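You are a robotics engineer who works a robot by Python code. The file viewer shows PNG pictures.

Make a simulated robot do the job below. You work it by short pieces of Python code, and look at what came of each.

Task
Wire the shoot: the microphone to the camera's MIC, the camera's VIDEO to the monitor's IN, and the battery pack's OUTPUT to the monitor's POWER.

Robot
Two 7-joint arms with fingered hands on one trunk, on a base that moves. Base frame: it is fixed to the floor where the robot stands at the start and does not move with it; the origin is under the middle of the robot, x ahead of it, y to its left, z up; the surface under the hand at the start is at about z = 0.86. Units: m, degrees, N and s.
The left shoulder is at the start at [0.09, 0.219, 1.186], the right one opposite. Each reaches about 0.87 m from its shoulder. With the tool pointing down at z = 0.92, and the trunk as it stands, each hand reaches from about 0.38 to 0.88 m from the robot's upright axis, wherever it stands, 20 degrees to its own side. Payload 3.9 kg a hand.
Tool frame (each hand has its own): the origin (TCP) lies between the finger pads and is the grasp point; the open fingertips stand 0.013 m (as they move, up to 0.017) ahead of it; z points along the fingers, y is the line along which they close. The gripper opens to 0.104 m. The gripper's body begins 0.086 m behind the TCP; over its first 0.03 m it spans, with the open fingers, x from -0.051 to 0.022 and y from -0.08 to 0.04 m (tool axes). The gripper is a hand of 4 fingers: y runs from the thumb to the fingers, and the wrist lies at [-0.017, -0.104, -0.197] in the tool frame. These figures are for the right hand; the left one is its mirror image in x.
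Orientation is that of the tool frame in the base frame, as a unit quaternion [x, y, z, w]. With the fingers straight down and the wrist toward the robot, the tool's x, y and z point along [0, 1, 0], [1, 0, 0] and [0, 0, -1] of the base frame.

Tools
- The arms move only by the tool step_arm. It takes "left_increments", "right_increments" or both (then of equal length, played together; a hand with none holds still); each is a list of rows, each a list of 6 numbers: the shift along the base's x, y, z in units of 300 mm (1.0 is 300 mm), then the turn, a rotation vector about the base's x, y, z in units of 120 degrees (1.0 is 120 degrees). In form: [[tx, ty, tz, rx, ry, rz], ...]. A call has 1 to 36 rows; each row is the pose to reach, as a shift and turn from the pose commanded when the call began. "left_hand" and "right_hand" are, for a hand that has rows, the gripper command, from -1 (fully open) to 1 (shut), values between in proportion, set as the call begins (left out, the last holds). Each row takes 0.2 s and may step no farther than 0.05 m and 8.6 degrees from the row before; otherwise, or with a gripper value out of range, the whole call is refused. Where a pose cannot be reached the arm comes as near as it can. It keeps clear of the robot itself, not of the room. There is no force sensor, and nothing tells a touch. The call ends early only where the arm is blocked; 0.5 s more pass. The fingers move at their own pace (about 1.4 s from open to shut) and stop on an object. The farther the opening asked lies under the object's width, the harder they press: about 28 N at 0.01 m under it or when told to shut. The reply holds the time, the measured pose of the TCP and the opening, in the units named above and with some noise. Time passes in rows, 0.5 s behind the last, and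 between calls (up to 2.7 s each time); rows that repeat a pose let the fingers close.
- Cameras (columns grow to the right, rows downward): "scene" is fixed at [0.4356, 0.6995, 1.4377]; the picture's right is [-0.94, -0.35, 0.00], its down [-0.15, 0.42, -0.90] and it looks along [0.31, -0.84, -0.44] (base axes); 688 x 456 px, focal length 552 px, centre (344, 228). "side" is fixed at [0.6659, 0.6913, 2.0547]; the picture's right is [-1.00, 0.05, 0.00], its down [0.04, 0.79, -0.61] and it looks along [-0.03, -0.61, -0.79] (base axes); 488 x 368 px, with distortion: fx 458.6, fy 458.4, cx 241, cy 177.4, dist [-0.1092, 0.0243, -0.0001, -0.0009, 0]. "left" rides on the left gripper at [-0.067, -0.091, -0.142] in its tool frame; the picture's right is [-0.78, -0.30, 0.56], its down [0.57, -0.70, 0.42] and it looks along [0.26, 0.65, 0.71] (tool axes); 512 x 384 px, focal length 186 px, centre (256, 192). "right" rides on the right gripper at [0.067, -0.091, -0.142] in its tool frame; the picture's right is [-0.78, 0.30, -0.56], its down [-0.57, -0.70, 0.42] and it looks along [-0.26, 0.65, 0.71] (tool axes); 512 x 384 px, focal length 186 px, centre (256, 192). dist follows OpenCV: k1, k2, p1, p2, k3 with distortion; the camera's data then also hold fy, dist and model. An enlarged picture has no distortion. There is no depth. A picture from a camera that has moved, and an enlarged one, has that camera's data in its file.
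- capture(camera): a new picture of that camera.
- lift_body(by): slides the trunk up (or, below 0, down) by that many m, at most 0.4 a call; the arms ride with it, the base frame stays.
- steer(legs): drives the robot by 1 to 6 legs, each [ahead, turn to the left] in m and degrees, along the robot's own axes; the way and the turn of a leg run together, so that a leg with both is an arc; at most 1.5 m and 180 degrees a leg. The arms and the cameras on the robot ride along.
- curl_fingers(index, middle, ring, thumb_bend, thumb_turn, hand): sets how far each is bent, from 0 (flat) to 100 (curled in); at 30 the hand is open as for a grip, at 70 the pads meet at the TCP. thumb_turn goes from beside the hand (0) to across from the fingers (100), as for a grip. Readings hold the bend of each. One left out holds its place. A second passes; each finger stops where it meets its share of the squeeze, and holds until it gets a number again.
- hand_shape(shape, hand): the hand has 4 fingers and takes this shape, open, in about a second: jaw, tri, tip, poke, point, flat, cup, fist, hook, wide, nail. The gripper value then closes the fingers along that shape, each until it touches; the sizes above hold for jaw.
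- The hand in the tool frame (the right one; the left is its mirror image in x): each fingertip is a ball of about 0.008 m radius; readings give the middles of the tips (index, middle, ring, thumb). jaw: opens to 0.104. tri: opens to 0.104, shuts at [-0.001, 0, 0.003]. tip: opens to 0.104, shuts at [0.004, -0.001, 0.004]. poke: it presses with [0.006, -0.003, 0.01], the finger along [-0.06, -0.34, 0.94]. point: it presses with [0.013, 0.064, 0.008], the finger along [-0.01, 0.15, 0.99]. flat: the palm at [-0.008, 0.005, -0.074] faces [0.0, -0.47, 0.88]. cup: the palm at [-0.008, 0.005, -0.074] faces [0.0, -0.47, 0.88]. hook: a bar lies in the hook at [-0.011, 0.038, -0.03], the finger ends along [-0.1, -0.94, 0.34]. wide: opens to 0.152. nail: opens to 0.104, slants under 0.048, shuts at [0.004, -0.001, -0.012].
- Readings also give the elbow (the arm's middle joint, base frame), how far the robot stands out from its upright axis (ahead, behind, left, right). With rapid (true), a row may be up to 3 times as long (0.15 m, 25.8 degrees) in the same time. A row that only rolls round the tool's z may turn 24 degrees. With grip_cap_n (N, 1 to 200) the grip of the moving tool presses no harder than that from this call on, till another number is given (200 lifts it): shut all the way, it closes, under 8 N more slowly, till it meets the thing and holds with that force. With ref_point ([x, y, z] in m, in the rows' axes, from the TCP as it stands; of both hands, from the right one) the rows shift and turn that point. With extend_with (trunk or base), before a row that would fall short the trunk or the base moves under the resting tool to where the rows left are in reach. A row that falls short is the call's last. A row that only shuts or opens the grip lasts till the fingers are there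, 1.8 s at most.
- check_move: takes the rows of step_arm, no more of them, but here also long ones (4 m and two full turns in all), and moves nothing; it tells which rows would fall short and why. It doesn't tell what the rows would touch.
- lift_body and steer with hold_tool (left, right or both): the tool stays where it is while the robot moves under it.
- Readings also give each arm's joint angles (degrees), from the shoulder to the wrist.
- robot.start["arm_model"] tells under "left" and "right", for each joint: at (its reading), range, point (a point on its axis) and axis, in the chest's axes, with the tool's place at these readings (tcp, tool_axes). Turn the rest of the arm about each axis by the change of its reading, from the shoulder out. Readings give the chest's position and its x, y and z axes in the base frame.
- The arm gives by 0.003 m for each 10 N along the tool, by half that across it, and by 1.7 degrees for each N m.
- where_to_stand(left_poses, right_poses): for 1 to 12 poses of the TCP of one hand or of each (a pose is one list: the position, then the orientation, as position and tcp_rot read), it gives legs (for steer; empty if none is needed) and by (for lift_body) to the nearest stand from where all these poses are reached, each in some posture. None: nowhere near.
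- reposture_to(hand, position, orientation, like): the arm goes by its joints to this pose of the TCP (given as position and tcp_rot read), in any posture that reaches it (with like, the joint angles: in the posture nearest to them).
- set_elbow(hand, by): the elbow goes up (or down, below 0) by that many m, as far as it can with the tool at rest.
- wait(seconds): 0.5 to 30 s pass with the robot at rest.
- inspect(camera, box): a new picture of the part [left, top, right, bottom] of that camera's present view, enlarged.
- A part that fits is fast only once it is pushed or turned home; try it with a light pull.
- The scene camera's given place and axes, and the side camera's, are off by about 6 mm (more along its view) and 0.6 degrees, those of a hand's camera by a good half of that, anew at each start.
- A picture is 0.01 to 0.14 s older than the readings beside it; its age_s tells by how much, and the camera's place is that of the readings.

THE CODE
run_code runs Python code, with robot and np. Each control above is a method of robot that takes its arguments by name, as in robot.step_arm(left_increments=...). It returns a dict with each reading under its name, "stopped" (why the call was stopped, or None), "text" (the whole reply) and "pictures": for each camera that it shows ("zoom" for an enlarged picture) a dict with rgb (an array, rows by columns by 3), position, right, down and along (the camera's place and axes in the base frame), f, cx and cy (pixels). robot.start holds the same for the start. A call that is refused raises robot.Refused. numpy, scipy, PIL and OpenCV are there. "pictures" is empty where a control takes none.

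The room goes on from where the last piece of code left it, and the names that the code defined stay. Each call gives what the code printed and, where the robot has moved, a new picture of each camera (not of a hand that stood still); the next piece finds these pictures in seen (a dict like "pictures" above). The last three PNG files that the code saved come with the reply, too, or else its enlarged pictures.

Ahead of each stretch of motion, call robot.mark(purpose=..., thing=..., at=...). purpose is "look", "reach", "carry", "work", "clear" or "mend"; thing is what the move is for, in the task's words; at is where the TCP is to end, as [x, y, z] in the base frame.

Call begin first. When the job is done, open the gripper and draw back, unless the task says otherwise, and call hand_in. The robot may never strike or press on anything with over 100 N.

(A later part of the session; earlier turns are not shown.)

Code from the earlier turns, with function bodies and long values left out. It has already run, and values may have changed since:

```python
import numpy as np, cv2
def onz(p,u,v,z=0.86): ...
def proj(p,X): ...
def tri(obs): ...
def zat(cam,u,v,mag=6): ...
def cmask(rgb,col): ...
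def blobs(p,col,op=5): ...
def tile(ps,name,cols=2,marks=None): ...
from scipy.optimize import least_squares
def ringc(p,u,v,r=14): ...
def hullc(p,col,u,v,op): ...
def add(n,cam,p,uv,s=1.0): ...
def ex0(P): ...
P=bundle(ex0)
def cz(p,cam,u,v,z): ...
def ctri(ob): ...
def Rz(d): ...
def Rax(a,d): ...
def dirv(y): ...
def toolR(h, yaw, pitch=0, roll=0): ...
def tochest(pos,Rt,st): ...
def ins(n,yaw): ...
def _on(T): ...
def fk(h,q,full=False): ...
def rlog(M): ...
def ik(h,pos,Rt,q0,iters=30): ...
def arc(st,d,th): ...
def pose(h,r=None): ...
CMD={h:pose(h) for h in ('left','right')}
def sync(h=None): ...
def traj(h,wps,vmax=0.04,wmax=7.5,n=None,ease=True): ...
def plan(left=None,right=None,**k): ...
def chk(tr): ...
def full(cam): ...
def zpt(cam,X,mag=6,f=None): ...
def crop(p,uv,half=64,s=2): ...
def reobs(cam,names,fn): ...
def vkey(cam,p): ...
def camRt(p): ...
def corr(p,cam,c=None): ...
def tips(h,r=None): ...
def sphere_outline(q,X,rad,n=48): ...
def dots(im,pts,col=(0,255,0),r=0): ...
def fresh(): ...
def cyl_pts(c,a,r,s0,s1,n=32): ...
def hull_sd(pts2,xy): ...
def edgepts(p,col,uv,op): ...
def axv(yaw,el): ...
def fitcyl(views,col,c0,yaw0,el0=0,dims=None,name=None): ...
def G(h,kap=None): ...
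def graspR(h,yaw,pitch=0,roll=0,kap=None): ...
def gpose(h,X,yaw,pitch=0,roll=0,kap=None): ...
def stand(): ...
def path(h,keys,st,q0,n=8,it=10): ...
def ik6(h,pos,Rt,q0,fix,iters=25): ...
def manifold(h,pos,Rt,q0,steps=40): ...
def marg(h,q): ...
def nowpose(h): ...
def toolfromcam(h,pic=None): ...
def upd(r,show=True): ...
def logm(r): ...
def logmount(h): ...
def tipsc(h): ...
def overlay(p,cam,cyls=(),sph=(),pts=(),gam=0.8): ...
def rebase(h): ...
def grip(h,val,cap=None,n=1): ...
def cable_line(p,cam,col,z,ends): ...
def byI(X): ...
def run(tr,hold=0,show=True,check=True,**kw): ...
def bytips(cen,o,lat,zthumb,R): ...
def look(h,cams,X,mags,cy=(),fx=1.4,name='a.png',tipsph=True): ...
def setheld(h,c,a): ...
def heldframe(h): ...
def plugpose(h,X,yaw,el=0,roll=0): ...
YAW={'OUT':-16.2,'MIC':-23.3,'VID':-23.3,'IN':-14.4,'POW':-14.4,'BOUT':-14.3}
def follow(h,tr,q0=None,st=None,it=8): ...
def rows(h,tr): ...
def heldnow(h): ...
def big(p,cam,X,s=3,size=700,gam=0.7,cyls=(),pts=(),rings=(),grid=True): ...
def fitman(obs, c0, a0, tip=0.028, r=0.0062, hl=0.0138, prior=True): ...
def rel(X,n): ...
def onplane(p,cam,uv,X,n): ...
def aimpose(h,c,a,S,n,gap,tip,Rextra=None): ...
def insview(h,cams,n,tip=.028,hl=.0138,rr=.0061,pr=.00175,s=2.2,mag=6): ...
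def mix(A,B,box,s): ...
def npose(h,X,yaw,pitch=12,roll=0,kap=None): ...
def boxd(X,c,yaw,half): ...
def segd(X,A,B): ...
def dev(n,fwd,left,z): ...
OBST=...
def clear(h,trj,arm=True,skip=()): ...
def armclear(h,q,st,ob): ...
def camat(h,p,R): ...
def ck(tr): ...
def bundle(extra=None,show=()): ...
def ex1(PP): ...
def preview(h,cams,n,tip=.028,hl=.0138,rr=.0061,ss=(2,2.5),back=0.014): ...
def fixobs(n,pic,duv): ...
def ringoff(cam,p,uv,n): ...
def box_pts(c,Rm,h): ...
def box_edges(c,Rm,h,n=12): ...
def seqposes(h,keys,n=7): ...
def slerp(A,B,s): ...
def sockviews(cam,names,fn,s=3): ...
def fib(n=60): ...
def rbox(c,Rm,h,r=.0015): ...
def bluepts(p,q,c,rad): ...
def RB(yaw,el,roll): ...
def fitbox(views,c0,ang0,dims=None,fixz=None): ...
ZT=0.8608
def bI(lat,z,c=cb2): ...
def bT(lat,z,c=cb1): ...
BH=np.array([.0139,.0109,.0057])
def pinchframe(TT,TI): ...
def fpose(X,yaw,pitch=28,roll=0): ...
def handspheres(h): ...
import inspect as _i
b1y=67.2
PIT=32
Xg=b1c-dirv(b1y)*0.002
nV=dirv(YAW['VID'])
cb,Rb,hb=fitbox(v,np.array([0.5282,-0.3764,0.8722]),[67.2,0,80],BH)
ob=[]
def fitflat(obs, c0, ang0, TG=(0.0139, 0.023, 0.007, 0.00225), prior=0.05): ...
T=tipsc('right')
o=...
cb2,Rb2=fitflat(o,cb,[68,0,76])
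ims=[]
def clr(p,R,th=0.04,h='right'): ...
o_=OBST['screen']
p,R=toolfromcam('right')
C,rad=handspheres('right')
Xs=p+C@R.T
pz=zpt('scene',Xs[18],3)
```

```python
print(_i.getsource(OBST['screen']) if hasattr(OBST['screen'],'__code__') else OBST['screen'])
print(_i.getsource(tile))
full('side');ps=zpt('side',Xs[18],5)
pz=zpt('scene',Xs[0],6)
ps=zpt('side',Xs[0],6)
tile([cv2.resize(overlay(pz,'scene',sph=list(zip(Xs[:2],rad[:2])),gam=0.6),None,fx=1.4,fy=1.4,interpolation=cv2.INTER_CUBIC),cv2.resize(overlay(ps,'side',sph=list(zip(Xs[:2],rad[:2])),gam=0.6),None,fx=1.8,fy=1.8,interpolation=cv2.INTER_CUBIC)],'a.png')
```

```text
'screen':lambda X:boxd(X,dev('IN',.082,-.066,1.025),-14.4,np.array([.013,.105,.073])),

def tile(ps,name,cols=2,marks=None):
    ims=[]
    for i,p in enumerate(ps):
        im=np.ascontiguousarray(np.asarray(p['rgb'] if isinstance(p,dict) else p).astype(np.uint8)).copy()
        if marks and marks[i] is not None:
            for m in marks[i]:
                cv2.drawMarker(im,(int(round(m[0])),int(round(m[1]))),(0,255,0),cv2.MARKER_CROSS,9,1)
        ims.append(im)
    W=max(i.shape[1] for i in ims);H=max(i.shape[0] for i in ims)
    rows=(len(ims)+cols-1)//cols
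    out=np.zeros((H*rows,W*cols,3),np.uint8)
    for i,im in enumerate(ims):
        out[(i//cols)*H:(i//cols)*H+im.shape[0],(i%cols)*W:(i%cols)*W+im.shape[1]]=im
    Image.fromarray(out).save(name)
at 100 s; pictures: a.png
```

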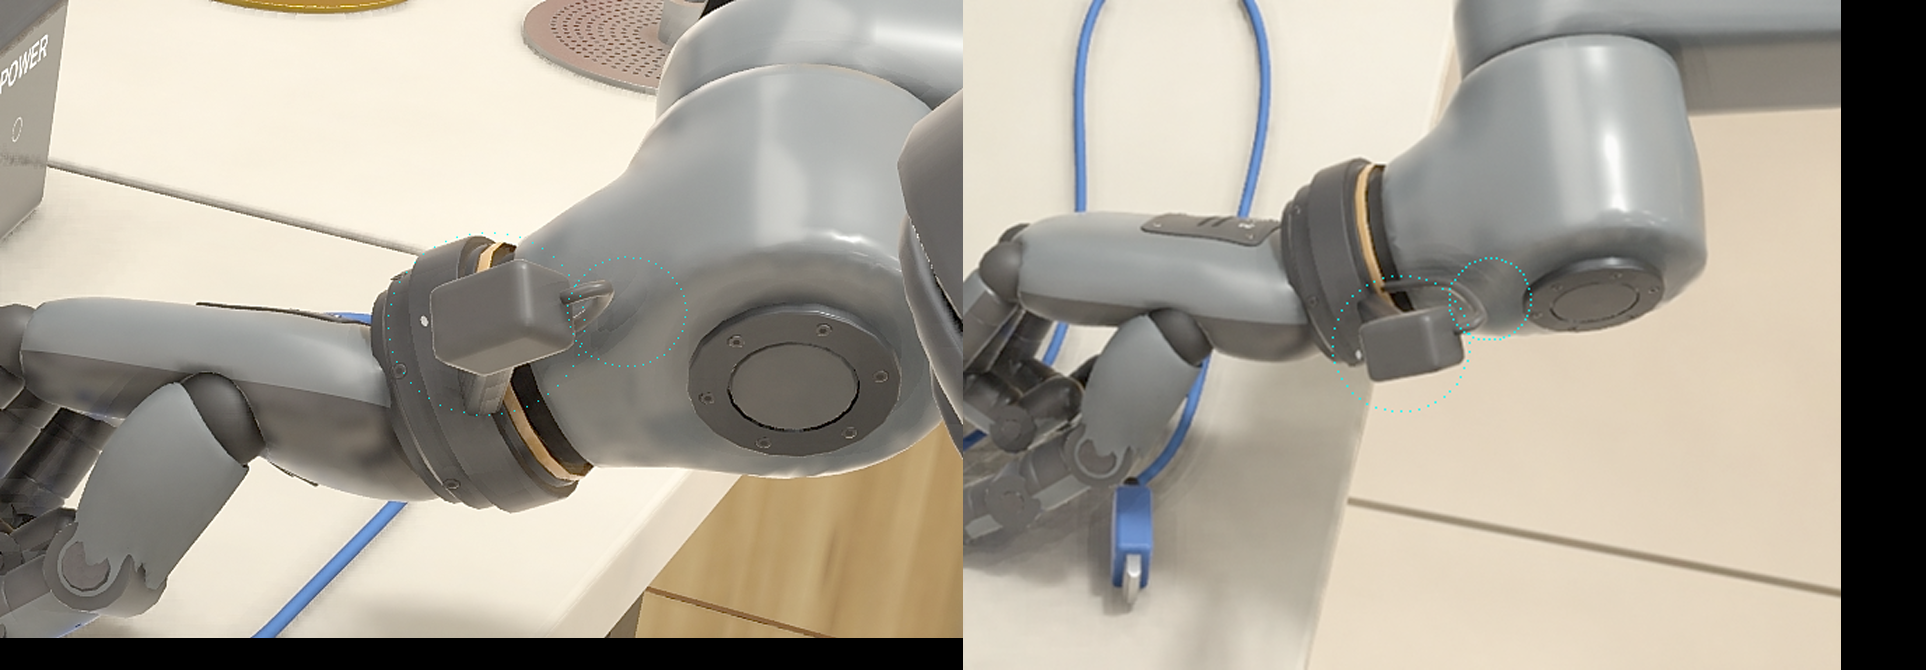

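```python
sc=dev('IN',.082,-.066,1.025);Rs=Rz(-14.4);hs=np.array([.013,.105,.073])
E=box_edges(sc,Rs,hs);edge=sc+Rs@[0,.105,0];print(edge)
ims=[];SV=[]
for cam,mag,X in (('scene',5,edge),('right',2.5,edge+[0,0,-0.02])):
    full(cam);p=zpt(cam,X,mag);SV.append((cam,p));q=corr(p,cam)
    im=np.clip((np.asarray(p['rgb'])/255.)**0.55*255,0,255).astype(np.uint8);s=1.4 if cam=='scene' else 1.7
    im=cv2.resize(im,None,fx=s,fy=s,interpolation=cv2.INTER_CUBIC);dots(im,(proj(q,E)+.5)*s-.5,r=1);ims.append(im)
tile(ims,'a.png')
```

```text
[ 0.6409 -0.5266  1.025 ]
at 100 s; pictures: a.png
```

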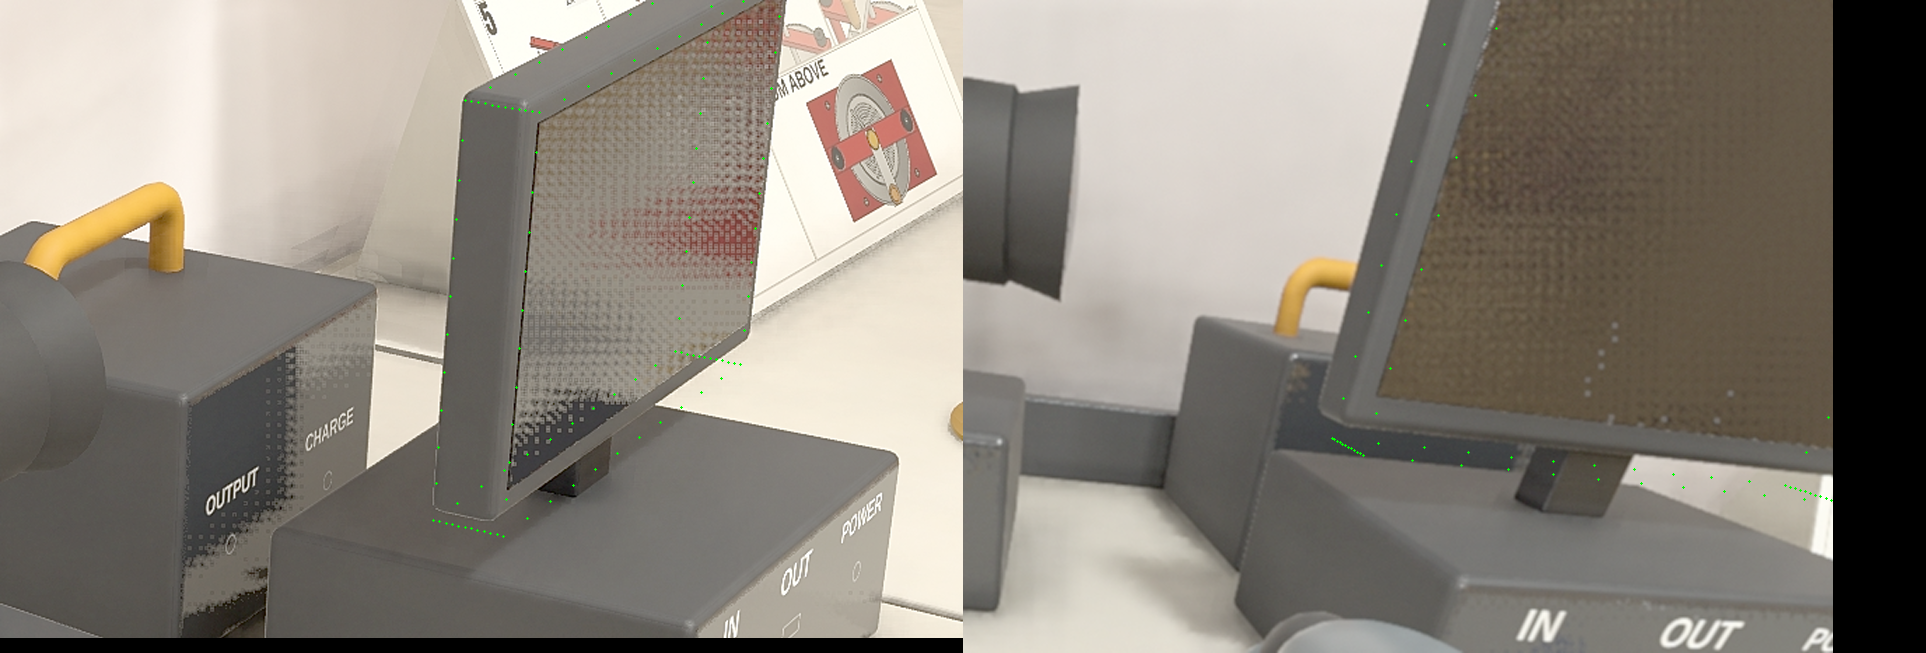

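```python
def tri2(pairs):
    A=np.zeros((3,3));b=np.zeros(3)
    for q,(u,v) in pairs:
        d=np.array(q['along'])+np.array(q['right'])*(u-q['cx'])/q['f']+np.array(q['down'])*(v-q['cy'])/q['f'];d/=np.linalg.norm(d)
        M=np.eye(3)-np.outer(d,d);A+=M;b+=M@np.array(q['position'])
    X=np.linalg.solve(A,b);return X
qs,qr=[corr(p,c) for c,p in SV]
for nm,a,b in (('scr back-left-bottom',(434,508),(1320,408)),('scr front-left-bottom',(497,520),(1342,427)),('monbox back-left-top',(272,531),(1276,452)),('bat front-left-top',(186,400),(1291,357)),('monbox front-left-top',(693,622),(1460,578))):
    X=tri2([(qs,(a[0]/1.4,a[1]/1.4)),(qr,((b[0]-963)/1.7,b[1]/1.7))]);print(nm,X.round(4),'IN',rel(X,'IN'),'BOUT',rel(X,'BOUT'),'VID',rel(X,'VID'))
HF={}
def setflat(h,c,Rm):
    p,R=toolfromcam(h);HF[h]=(R.T@(c-p),R.T@Rm)
def flatnow(h):
    p,R=toolfromcam(h);return p+R@HF[h][0],R@HF[h][1]
def flatpose(h,X,yaw,el,roll):
    R=RB(yaw,el,roll)@HF[h][1].T;return np.array(X,float)-R@HF[h][0],R
setflat('right',np.array([0.5272,-0.3757,0.8715]),RB(67.4,0,77))
nI=dirv(YAW['IN']);p0,R0=CMD['right']
wb=[(p0+[0,0,0.03],R0,0.012),flatpose('right',[0.535,-0.42,0.93],45,0,105),flatpose('right',[0.515,-0.485,0.92],10,0,148),flatpose('right',P['IN']-nI*(0.023+0.022),YAW['IN'],0,180)]
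tr=plan(right=wb,wmax=7);f=clear('right',tr['right']);print(len(tr['right']),ck(tr))
for x in f[::3]+[f[-1]]: print(x[0].round(),round(x[2]))
print(clr(*flatpose('right',P['IN']-nI*0.0139,YAW['IN'],0,180)))
```

```text
scr back-left-bottom [ 0.6513 -0.5187  0.9613] IN [90.1 49.2 62.1] BOUT [-115.    75.5   64. ] VID [ -23.5 -169.    62.2]
scr front-left-bottom [ 0.6292 -0.5121  0.9608] IN [67.  50.1 61.6] BOUT [-138.    76.4   63.5] VID [ -46.4 -171.8   61.7]
monbox back-left-top [ 0.7137 -0.5532  0.9323] IN [159.2  31.3  33.1] BOUT [-45.9  57.5  35. ] VID [  47.6 -176.1   33.2]
bat front-left-top [ 0.7537 -0.58    0.9665] IN [204.5  15.4  67.3] BOUT [-0.6 41.4 69.2] VID [  94.9 -184.8   67.4]
monbox front-left-top [ 0.5616 -0.5112  0.9342] IN [ 1.4 34.1 35.1] BOUT [-203.7   60.6   37. ] VID [-108.8 -197.7   35.1]
{'monbox': (0.028, 12, 2), 'table': (0.005, 23, 2)} min joint margin 16
23 ['every row is in reach']
[ -18.   53.   -4.  124. -146.   35. -124.] 18
[ -15.   52.    0.  128. -143.   49. -121.] 16
[   2.   60.   -3.  124. -135.   72. -104.] 20
[  12.   67.  -10.  113. -120.   79.  -93.] 31
[  17.   71.  -15.  101. -104.   81.  -86.] 34
[ 22.  73. -22.  89. -89.  84. -82.] 31
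[ 19.  73. -24.  78. -73.  82. -82.] 33
[ 17.  70. -26.  68. -59.  81. -83.] 34
[ 17.  70. -28.  67. -56.  81. -83.] 34
{'monbox': [(0.006, 6), (0.009, 5), (0.01, 4)], 'table': [(0.005, 2), (0.008, 3), (0.016, 4)]}
at 100 s; pictures: scene, side
```

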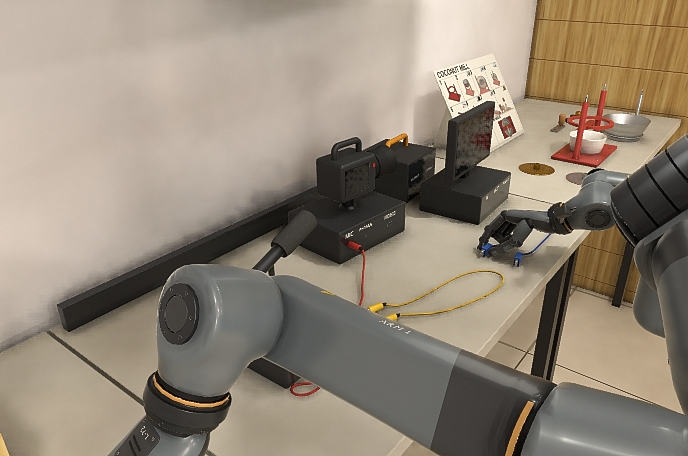

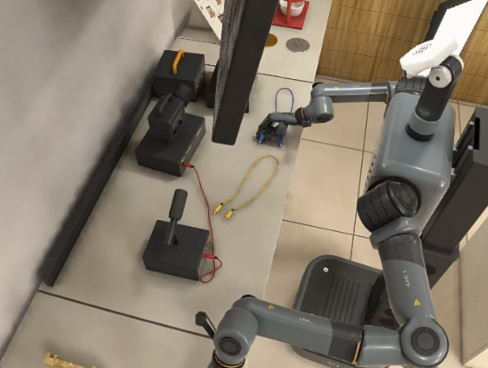

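```python
OBST['screen']=lambda X:boxd(X,dev('IN',.0785,-.060,1.031),-14.4,np.array([.012,.110,.070]))
pe=flatpose('right',P['IN']-nI*0.045+[0,0,0.003],YAW['IN'],0,180)
robot.mark(purpose='carry',thing='blue video cable plug to the monitor IN',at=[float(x) for x in pe[0]])
r=run(plan(right=[(p0+[0,0,0.03],R0,0.010)]))
print(r['right_fingertips'],r['right_bend'])
c,Rm=flatnow('right')
def flatview(h,cams,ss,c=None,Rm=None,n=None,size=800,gam=0.6,ov=True,X=None,name='a.png'):
    if c is None: c,Rm=flatnow(h)
    X=c if X is None else X
    out=[];ims=[]
    for cam,s in zip(cams,ss):
        full(cam);p=zpt(cam,X,6);im,f=big(p,cam,X,s,size,gam=gam);q=corr(p,cam);uv=proj(q,X)
        g=lambda Y:(proj(q,Y)-uv)*s+size/2
        if ov:
            dots(im,g(np.r_[box_edges(c,Rm,BH),box_edges(c+Rm[:,0]*0.01845,Rm,np.array([0.00455,0.007,0.00225]))])[::2],r=1)
            if n: dots(im,g(box_edges(P[n],RB(YAW[n],0,0),np.array([0,0.0075,0.00275]))),(0,255,255),1)
        ims.append(im);out.append((cam,p,f))
    tile(ims,name,len(ims) if size*len(ims)<=2000 else 2);return out
ob=flatview('right',['scene','right'],[3,1.5])
```

```text
NOTE ["right joints allow a turn about the tool's z of: [350.0, -140.0]"]
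t 101.3 right [ 0.5115 -0.3755  0.8967] err mm [-0.6  0.1 -0.4] deg [-0.1  0.1 -0.4] open 0.0093 q [-17.4, 55.8, -1.8, 127.5, -145.3, 38.3, -121.0] chest z 1.1996
[[0.0097, 0.0253, 0.0069], [-0.0108, -0.003, -0.0465], [-0.0295, -0.0074, -0.0544], [0.0061, 0.0031, -0.0017]] [54.0, 93.0, 95.0, 74.0, 100.0]
at 101 s; pictures: scene, right, side, a.png
```

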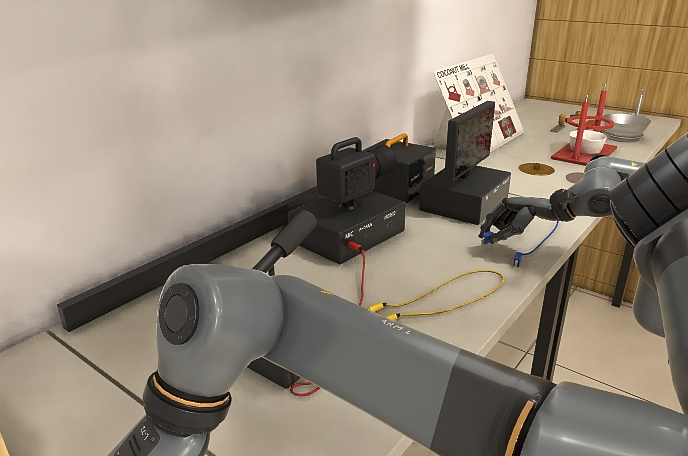

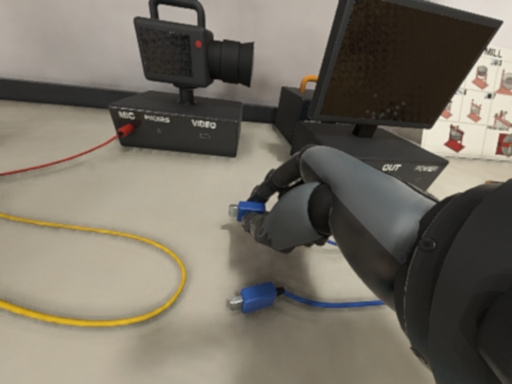

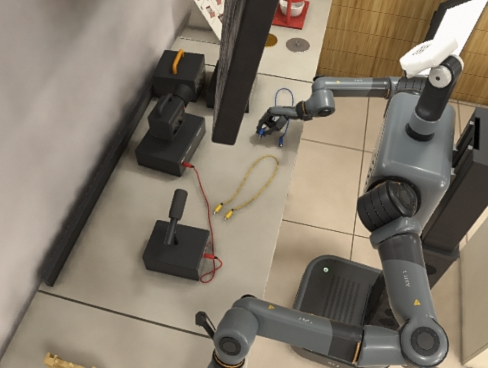

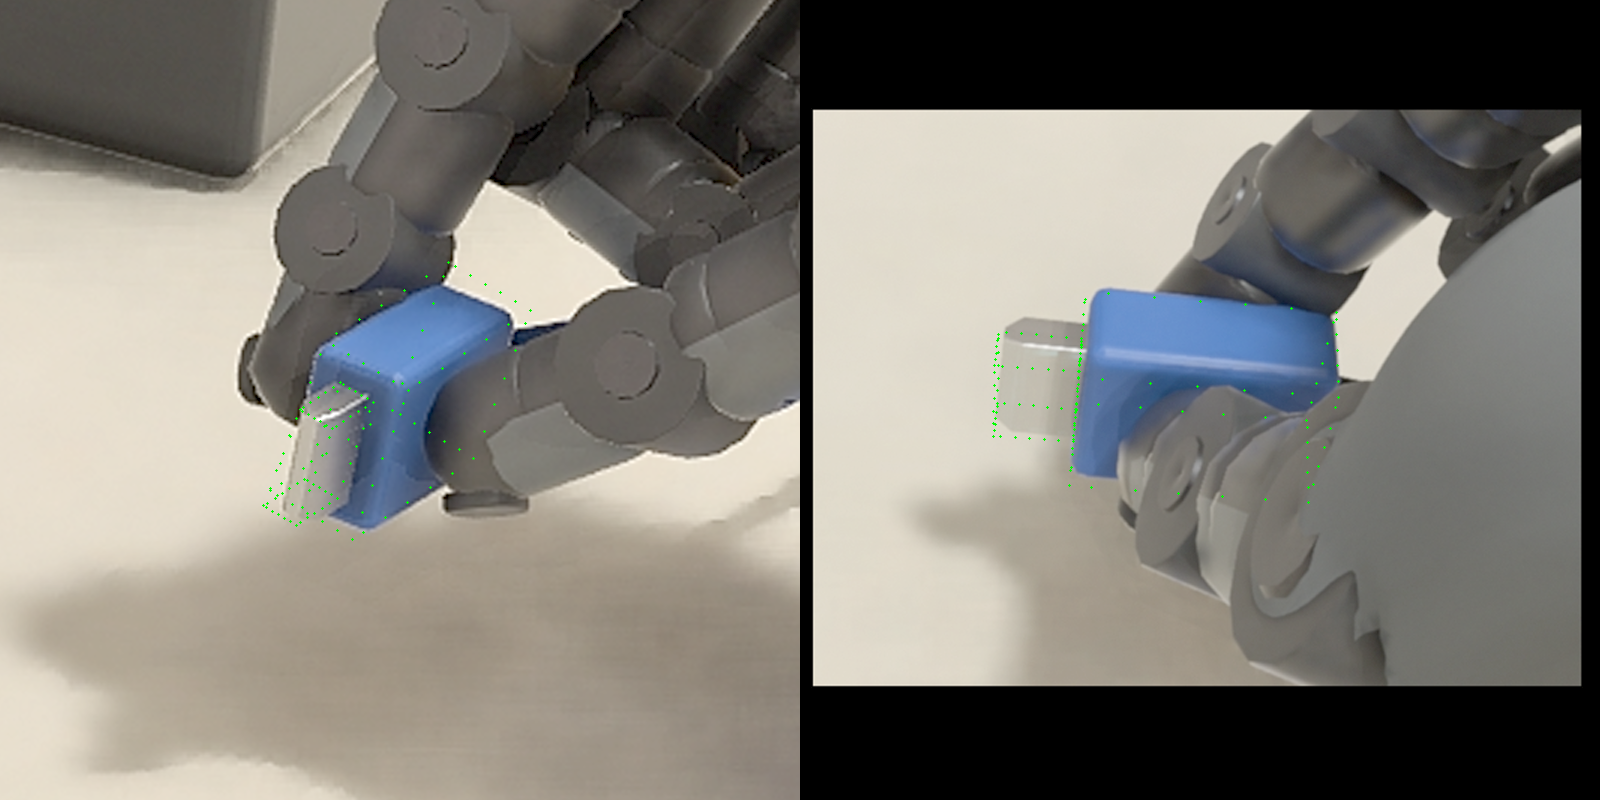

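```python
ob=flatview('right',['scene','right'],[4,1.6],ov=False,size=900)
```

```text
at 101 s; pictures: a.png
```

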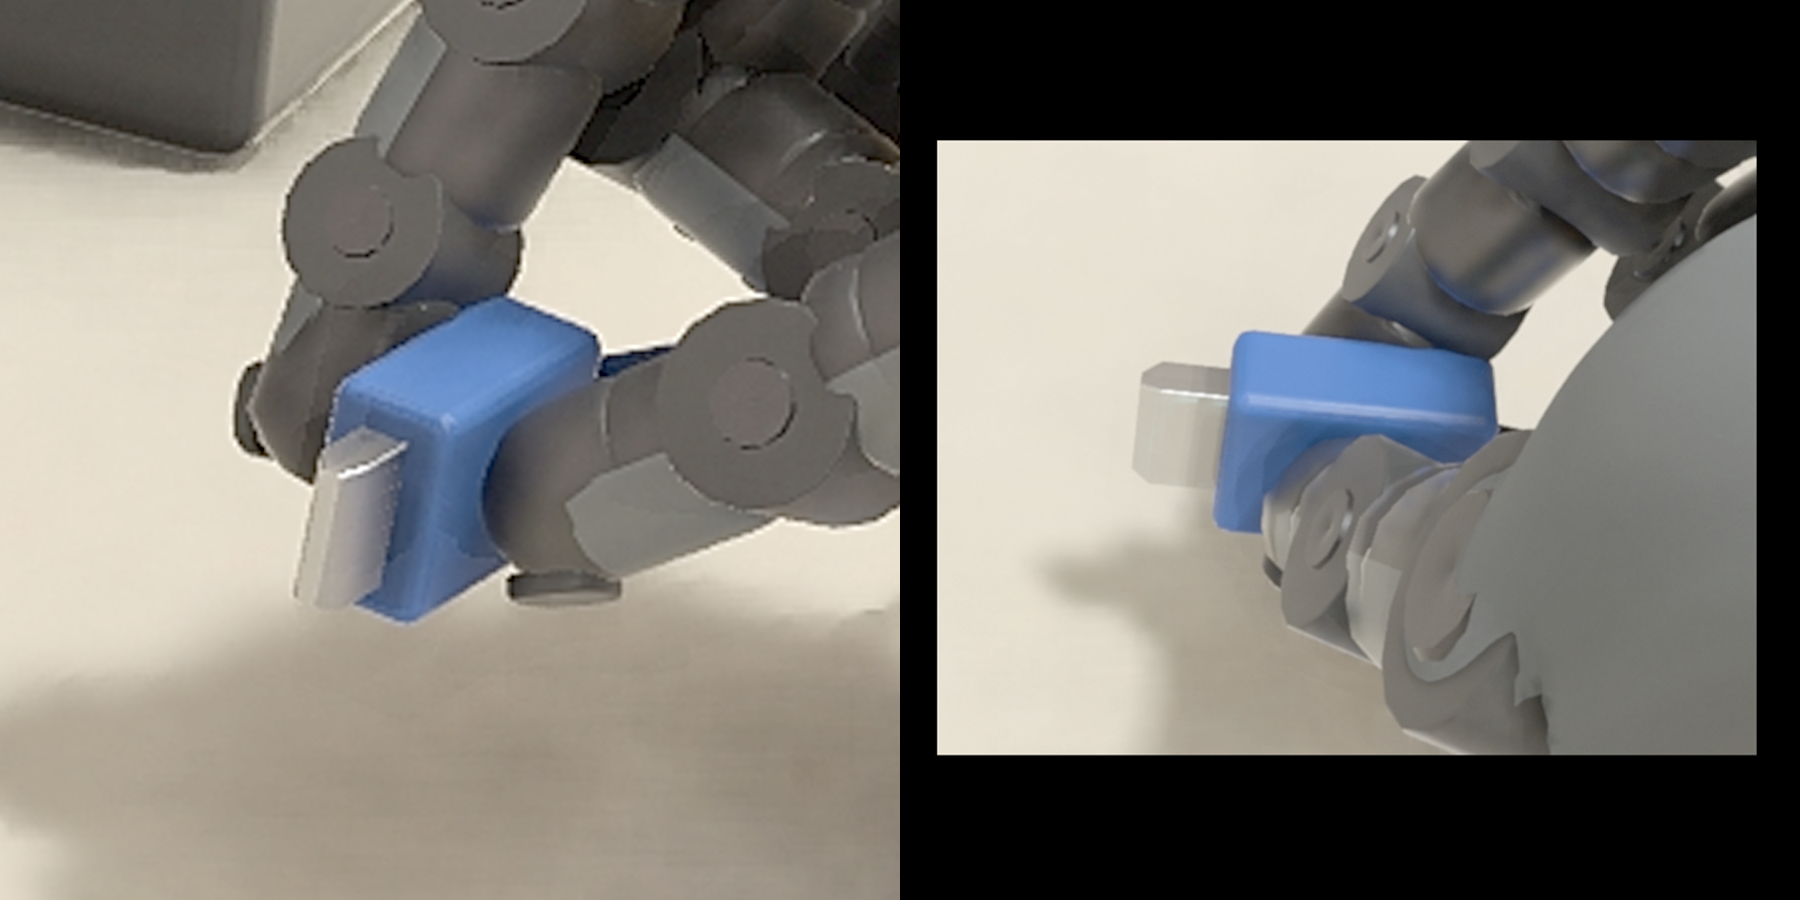

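```python
def fitflat2(obs,c0,ang0,TG=(0.0139,0.023,0.007,0.00225),prior=0.05,size=900):
    Q=[]
    for i,(cam,p,f,d) in enumerate(obs):
        g=lambda x:f(x[0]%size,x[1]%size)
        Q.append((corr(p,cam),{k:(np.array([g(x) for x in v]) if k!='lines' else [(np.array(a)*1e-3,ax,np.array([g(x) for x in pts])) for a,ax,pts in v]) for k,v in d.items()}))
    tg=np.array([[s,y*TG[2],z*TG[3]] for s in (TG[0],TG[1]) for y in (-1,1) for z in (-1,1)])
    def res(x):
        c=c0+x[:3]*1e-3;Rm=RB(*x[3:6]);out=[]
        for q,d in Q:
            k=q['f']/((c-q['position'])@q['along'])/1000
            if 'edge' in d: out+=list(hull_sd(proj(q,rbox(c,Rm,BH)),d['edge'])/k)
            if 'tongue' in d: out+=list(hull_sd(proj(q,c+tg@Rm.T),d['tongue'])/k*0.7)
            for a,ax,pts in d.get('lines',[]):
                A=proj(q,c+Rm@a);B=proj(q,c+Rm@a+Rm[:,ax]*0.005);e=(B-A)/np.linalg.norm(B-A)
                out+=list(((pts-A)@[e[1],-e[0]])/k)
        return np.r_[out,x[:3]*prior]
    s=least_squares(res,np.r_[.01,.01,.01,np.array(ang0)+.01]);print((c0+s.x[:3]*1e-3).round(4),s.x[3:].round(1),'res',s.fun.round(2))
    print('sd',(np.sqrt(np.diag(np.linalg.inv(s.jac.T@s.jac)))*0.25).round(2))
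    return c0+s.x[:3]*1e-3,RB(*s.x[3:6])
o=[ob[0]+({'edge':[(355,374),(420,336),(480,302),(530,305),(580,328),(599,355),(430,611),(500,568),(375,611),(332,420)],
   'lines':[((13.45,0,-5.25),1,[(440,440),(416,600)]),((0,10.45,-5.25),0,[(455,415),(590,352)]),((23,0,-1.5),1,[(331,485),(314,595)]),((23,0,1.5),1,[(314,480),(296,585)])]},),
   ob[1]+({'edge':[(1260,332),(1370,343),(1475,357),(1494,390),(1232,360),(1216,505),(1245,531)],'tongue':[(1140,400),(1134,455),(1190,364),(1190,487)],
   'lines':[((0,10.45,-5.25),0,[(1250,403),(1480,420)]),((18,6.8,-2.05),0,[(1170,393),(1225,398)])]},)]
c,Rm=flatnow('right');c1,R1=fitflat2(o,c,[67,5,82])
T=tipsc('right');print((T-c1)@R1*1000)
setflat('right',c1,R1)
for n in ('VID','IN'):
    pp=flatpose('right',P[n]-dirv(YAW[n])*0.0139,YAW[n],0,180);print(n,clr(*pp))
ob2=flatview('right',['scene','right'],[4,1.6],size=900)
```

```text
[ 0.5274 -0.3775  0.8996] [67.9  5.1 86.5] res [-1.14 -0.79 -0.54 -0.46 -0.72  0.18  0.28 -0.11 -0.18 -0.14  0.26 -0.82
  0.72  1.32  1.    0.34 -0.29 -0.76  0.07  0.57  0.67 -0.59  0.32 -0.7
 -1.26 -0.01 -0.24  0.25 -0.42 -0.08 -1.6  -0.31 -0.58  0.   -0.02 -0.03]
sd [0.13 0.16 0.14 0.43 0.46 0.54]
[[ -1.1703   2.8032  13.0362]
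 [-31.3119  35.5603 -32.693 ]
 [-49.5187  33.5241 -42.4821]
 [ -1.2641   4.6552 -10.9705]]
VID {'cambox': [(0.004, 6), (0.007, 5), (0.009, 4)], 'screen': [(-0.011, 20), (0.01, 1), (0.02, 19)], 'table': [(0.011, 3), (0.012, 2), (0.017, 4)]}
IN {'monbox': [(0.005, 6), (0.008, 5), (0.009, 4)], 'screen': [(0.033, 0), (0.067, 1), (0.076, 6)], 'table': [(0.011, 3), (0.012, 2), (0.017, 4)]}
at 101 s; pictures: a.png
```

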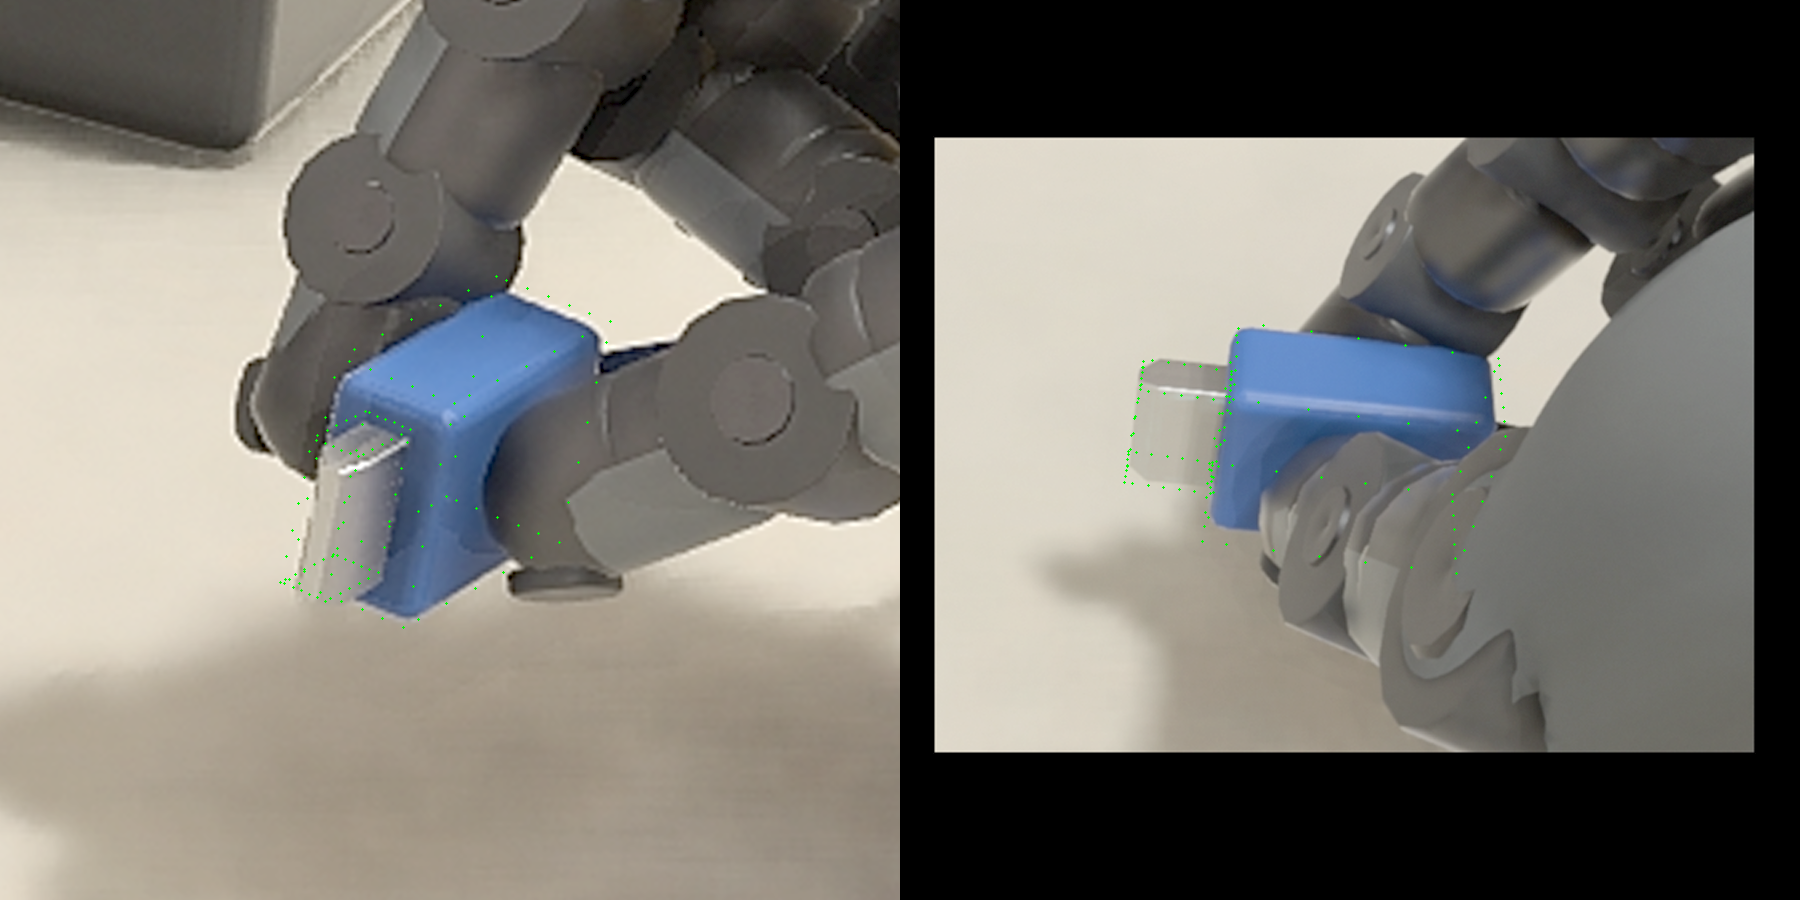

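```python
pe=flatpose('right',P['IN']-nI*0.043+[0,0,0.001],YAW['IN'],0,180)
wb=[flatpose('right',[0.537,-0.42,0.925],45,3,110),flatpose('right',[0.517,-0.485,0.917],10,1,150),pe]
tr=plan(right=wb,wmax=6.5);f=clear('right',tr['right']);print(len(tr['right']))
r=run(tr)
print(r['right_fingertips'],r['right_bend'])
c,Rm=flatnow('right')
ob=flatview('right',['scene','right'],[3,1.3],n='IN',size=900,X=c+Rm[:,0]*0.02)
```

```text
{'monbox': (0.025, 10, 2), 'screen': (0.048, 15, 0), 'table': (0.012, 21, 3)} min joint margin 16
21
NOTE ["right joints allow a turn about the tool's z of: [40.0, -90.0]"]
t 106.0 right [ 0.5047 -0.5329  0.9131] err mm [-0.5 -1.  -1.6] deg [-0.   0.3  0.2] open 0.0092 q [15.5, 50.4, 4.5, 68.1, -96.3, 100.2, -79.7] chest z 1.1995
[[0.0097, 0.0253, 0.0069], [-0.0108, -0.003, -0.0465], [-0.0295, -0.0074, -0.0544], [0.0061, 0.0031, -0.0017]] [53.0, 93.0, 95.0, 74.0, 100.0]
at 106 s; pictures: scene, right, side, a.png
```

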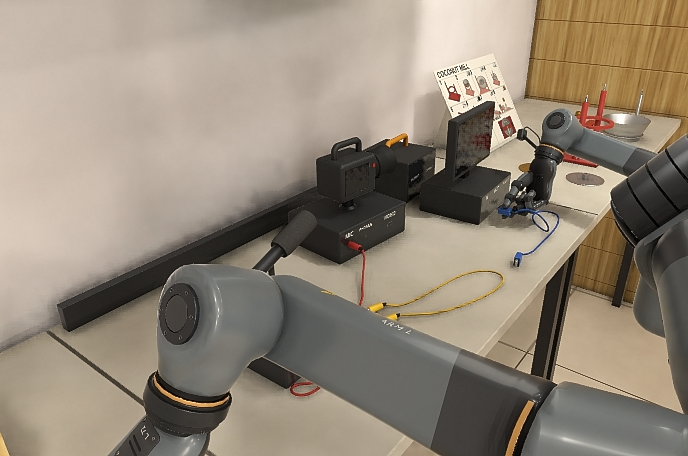

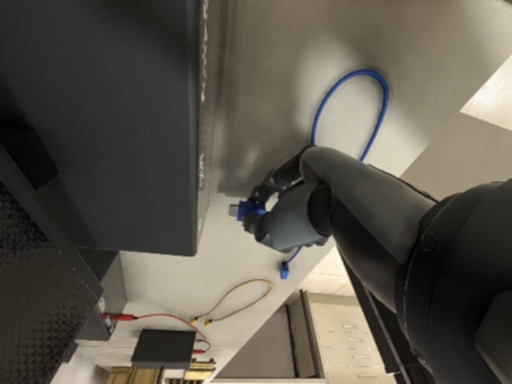

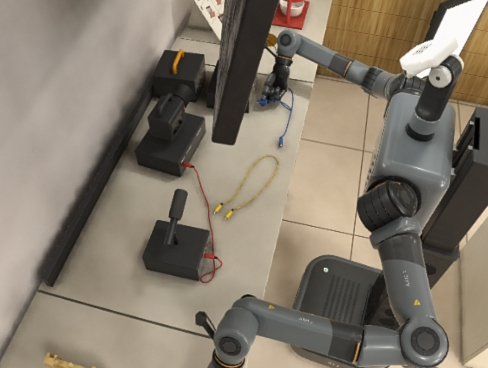

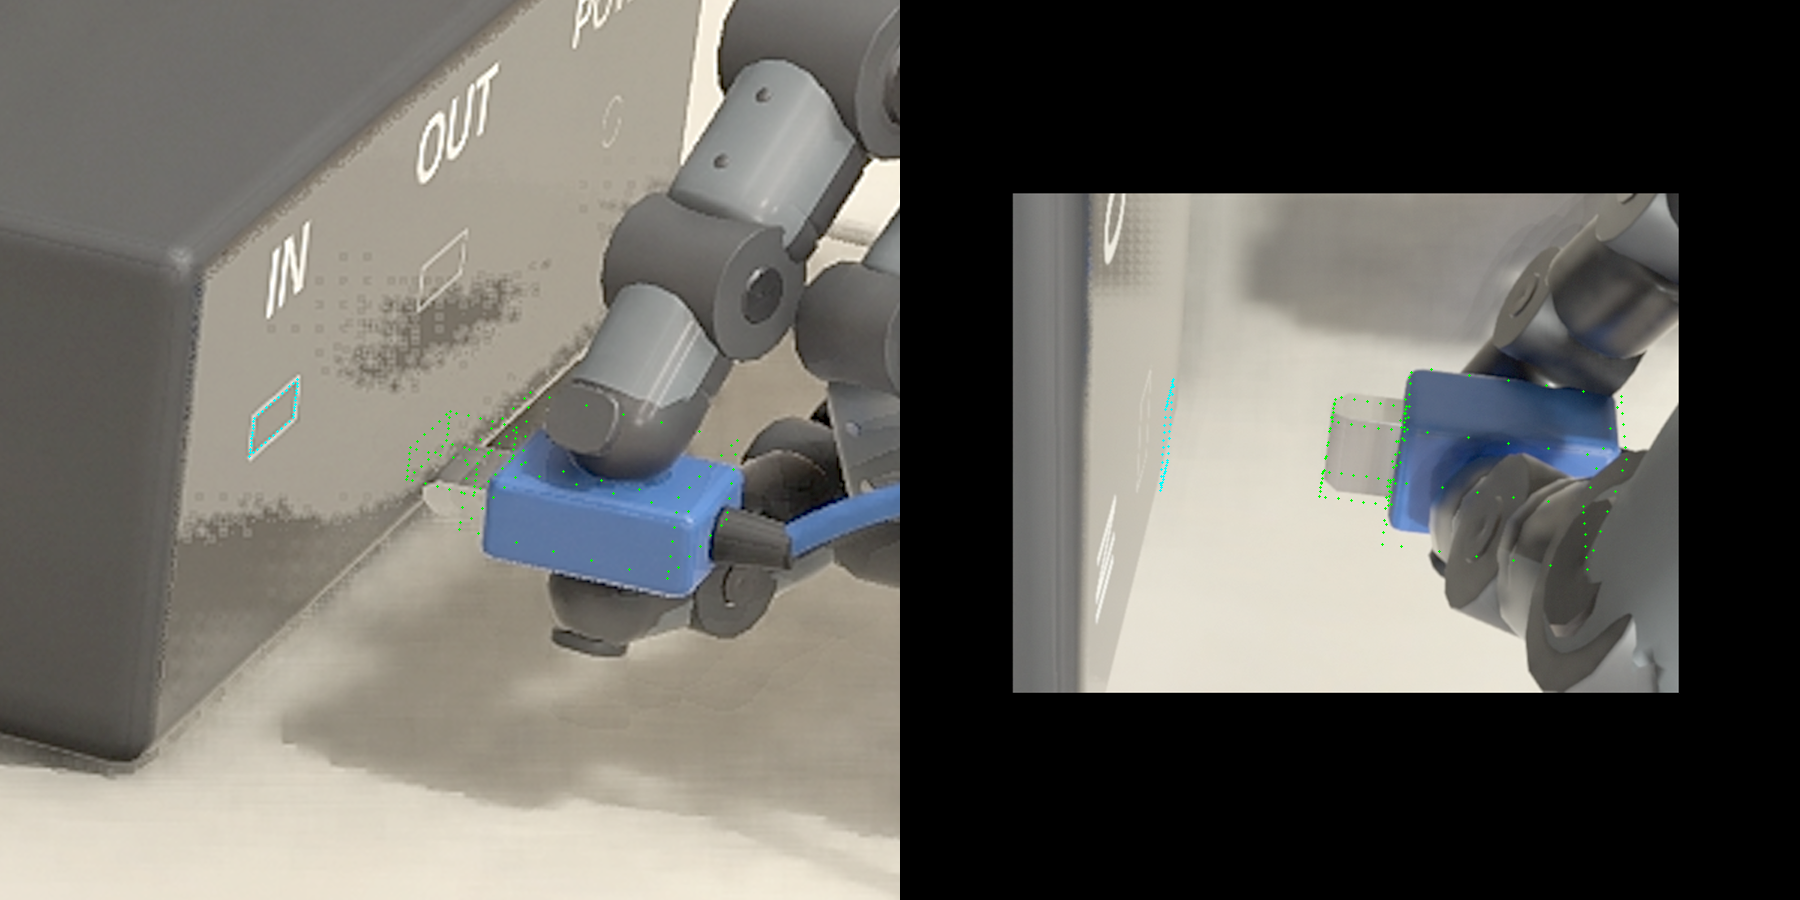

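```python
Xm=c+Rm[:,0]*0.018
ob=flatview('right',['scene','right','side'],[3.5,1.6,5],size=900,X=Xm,ov=False,gam=0.75)
```

```text
at 106 s; pictures: a.png
```

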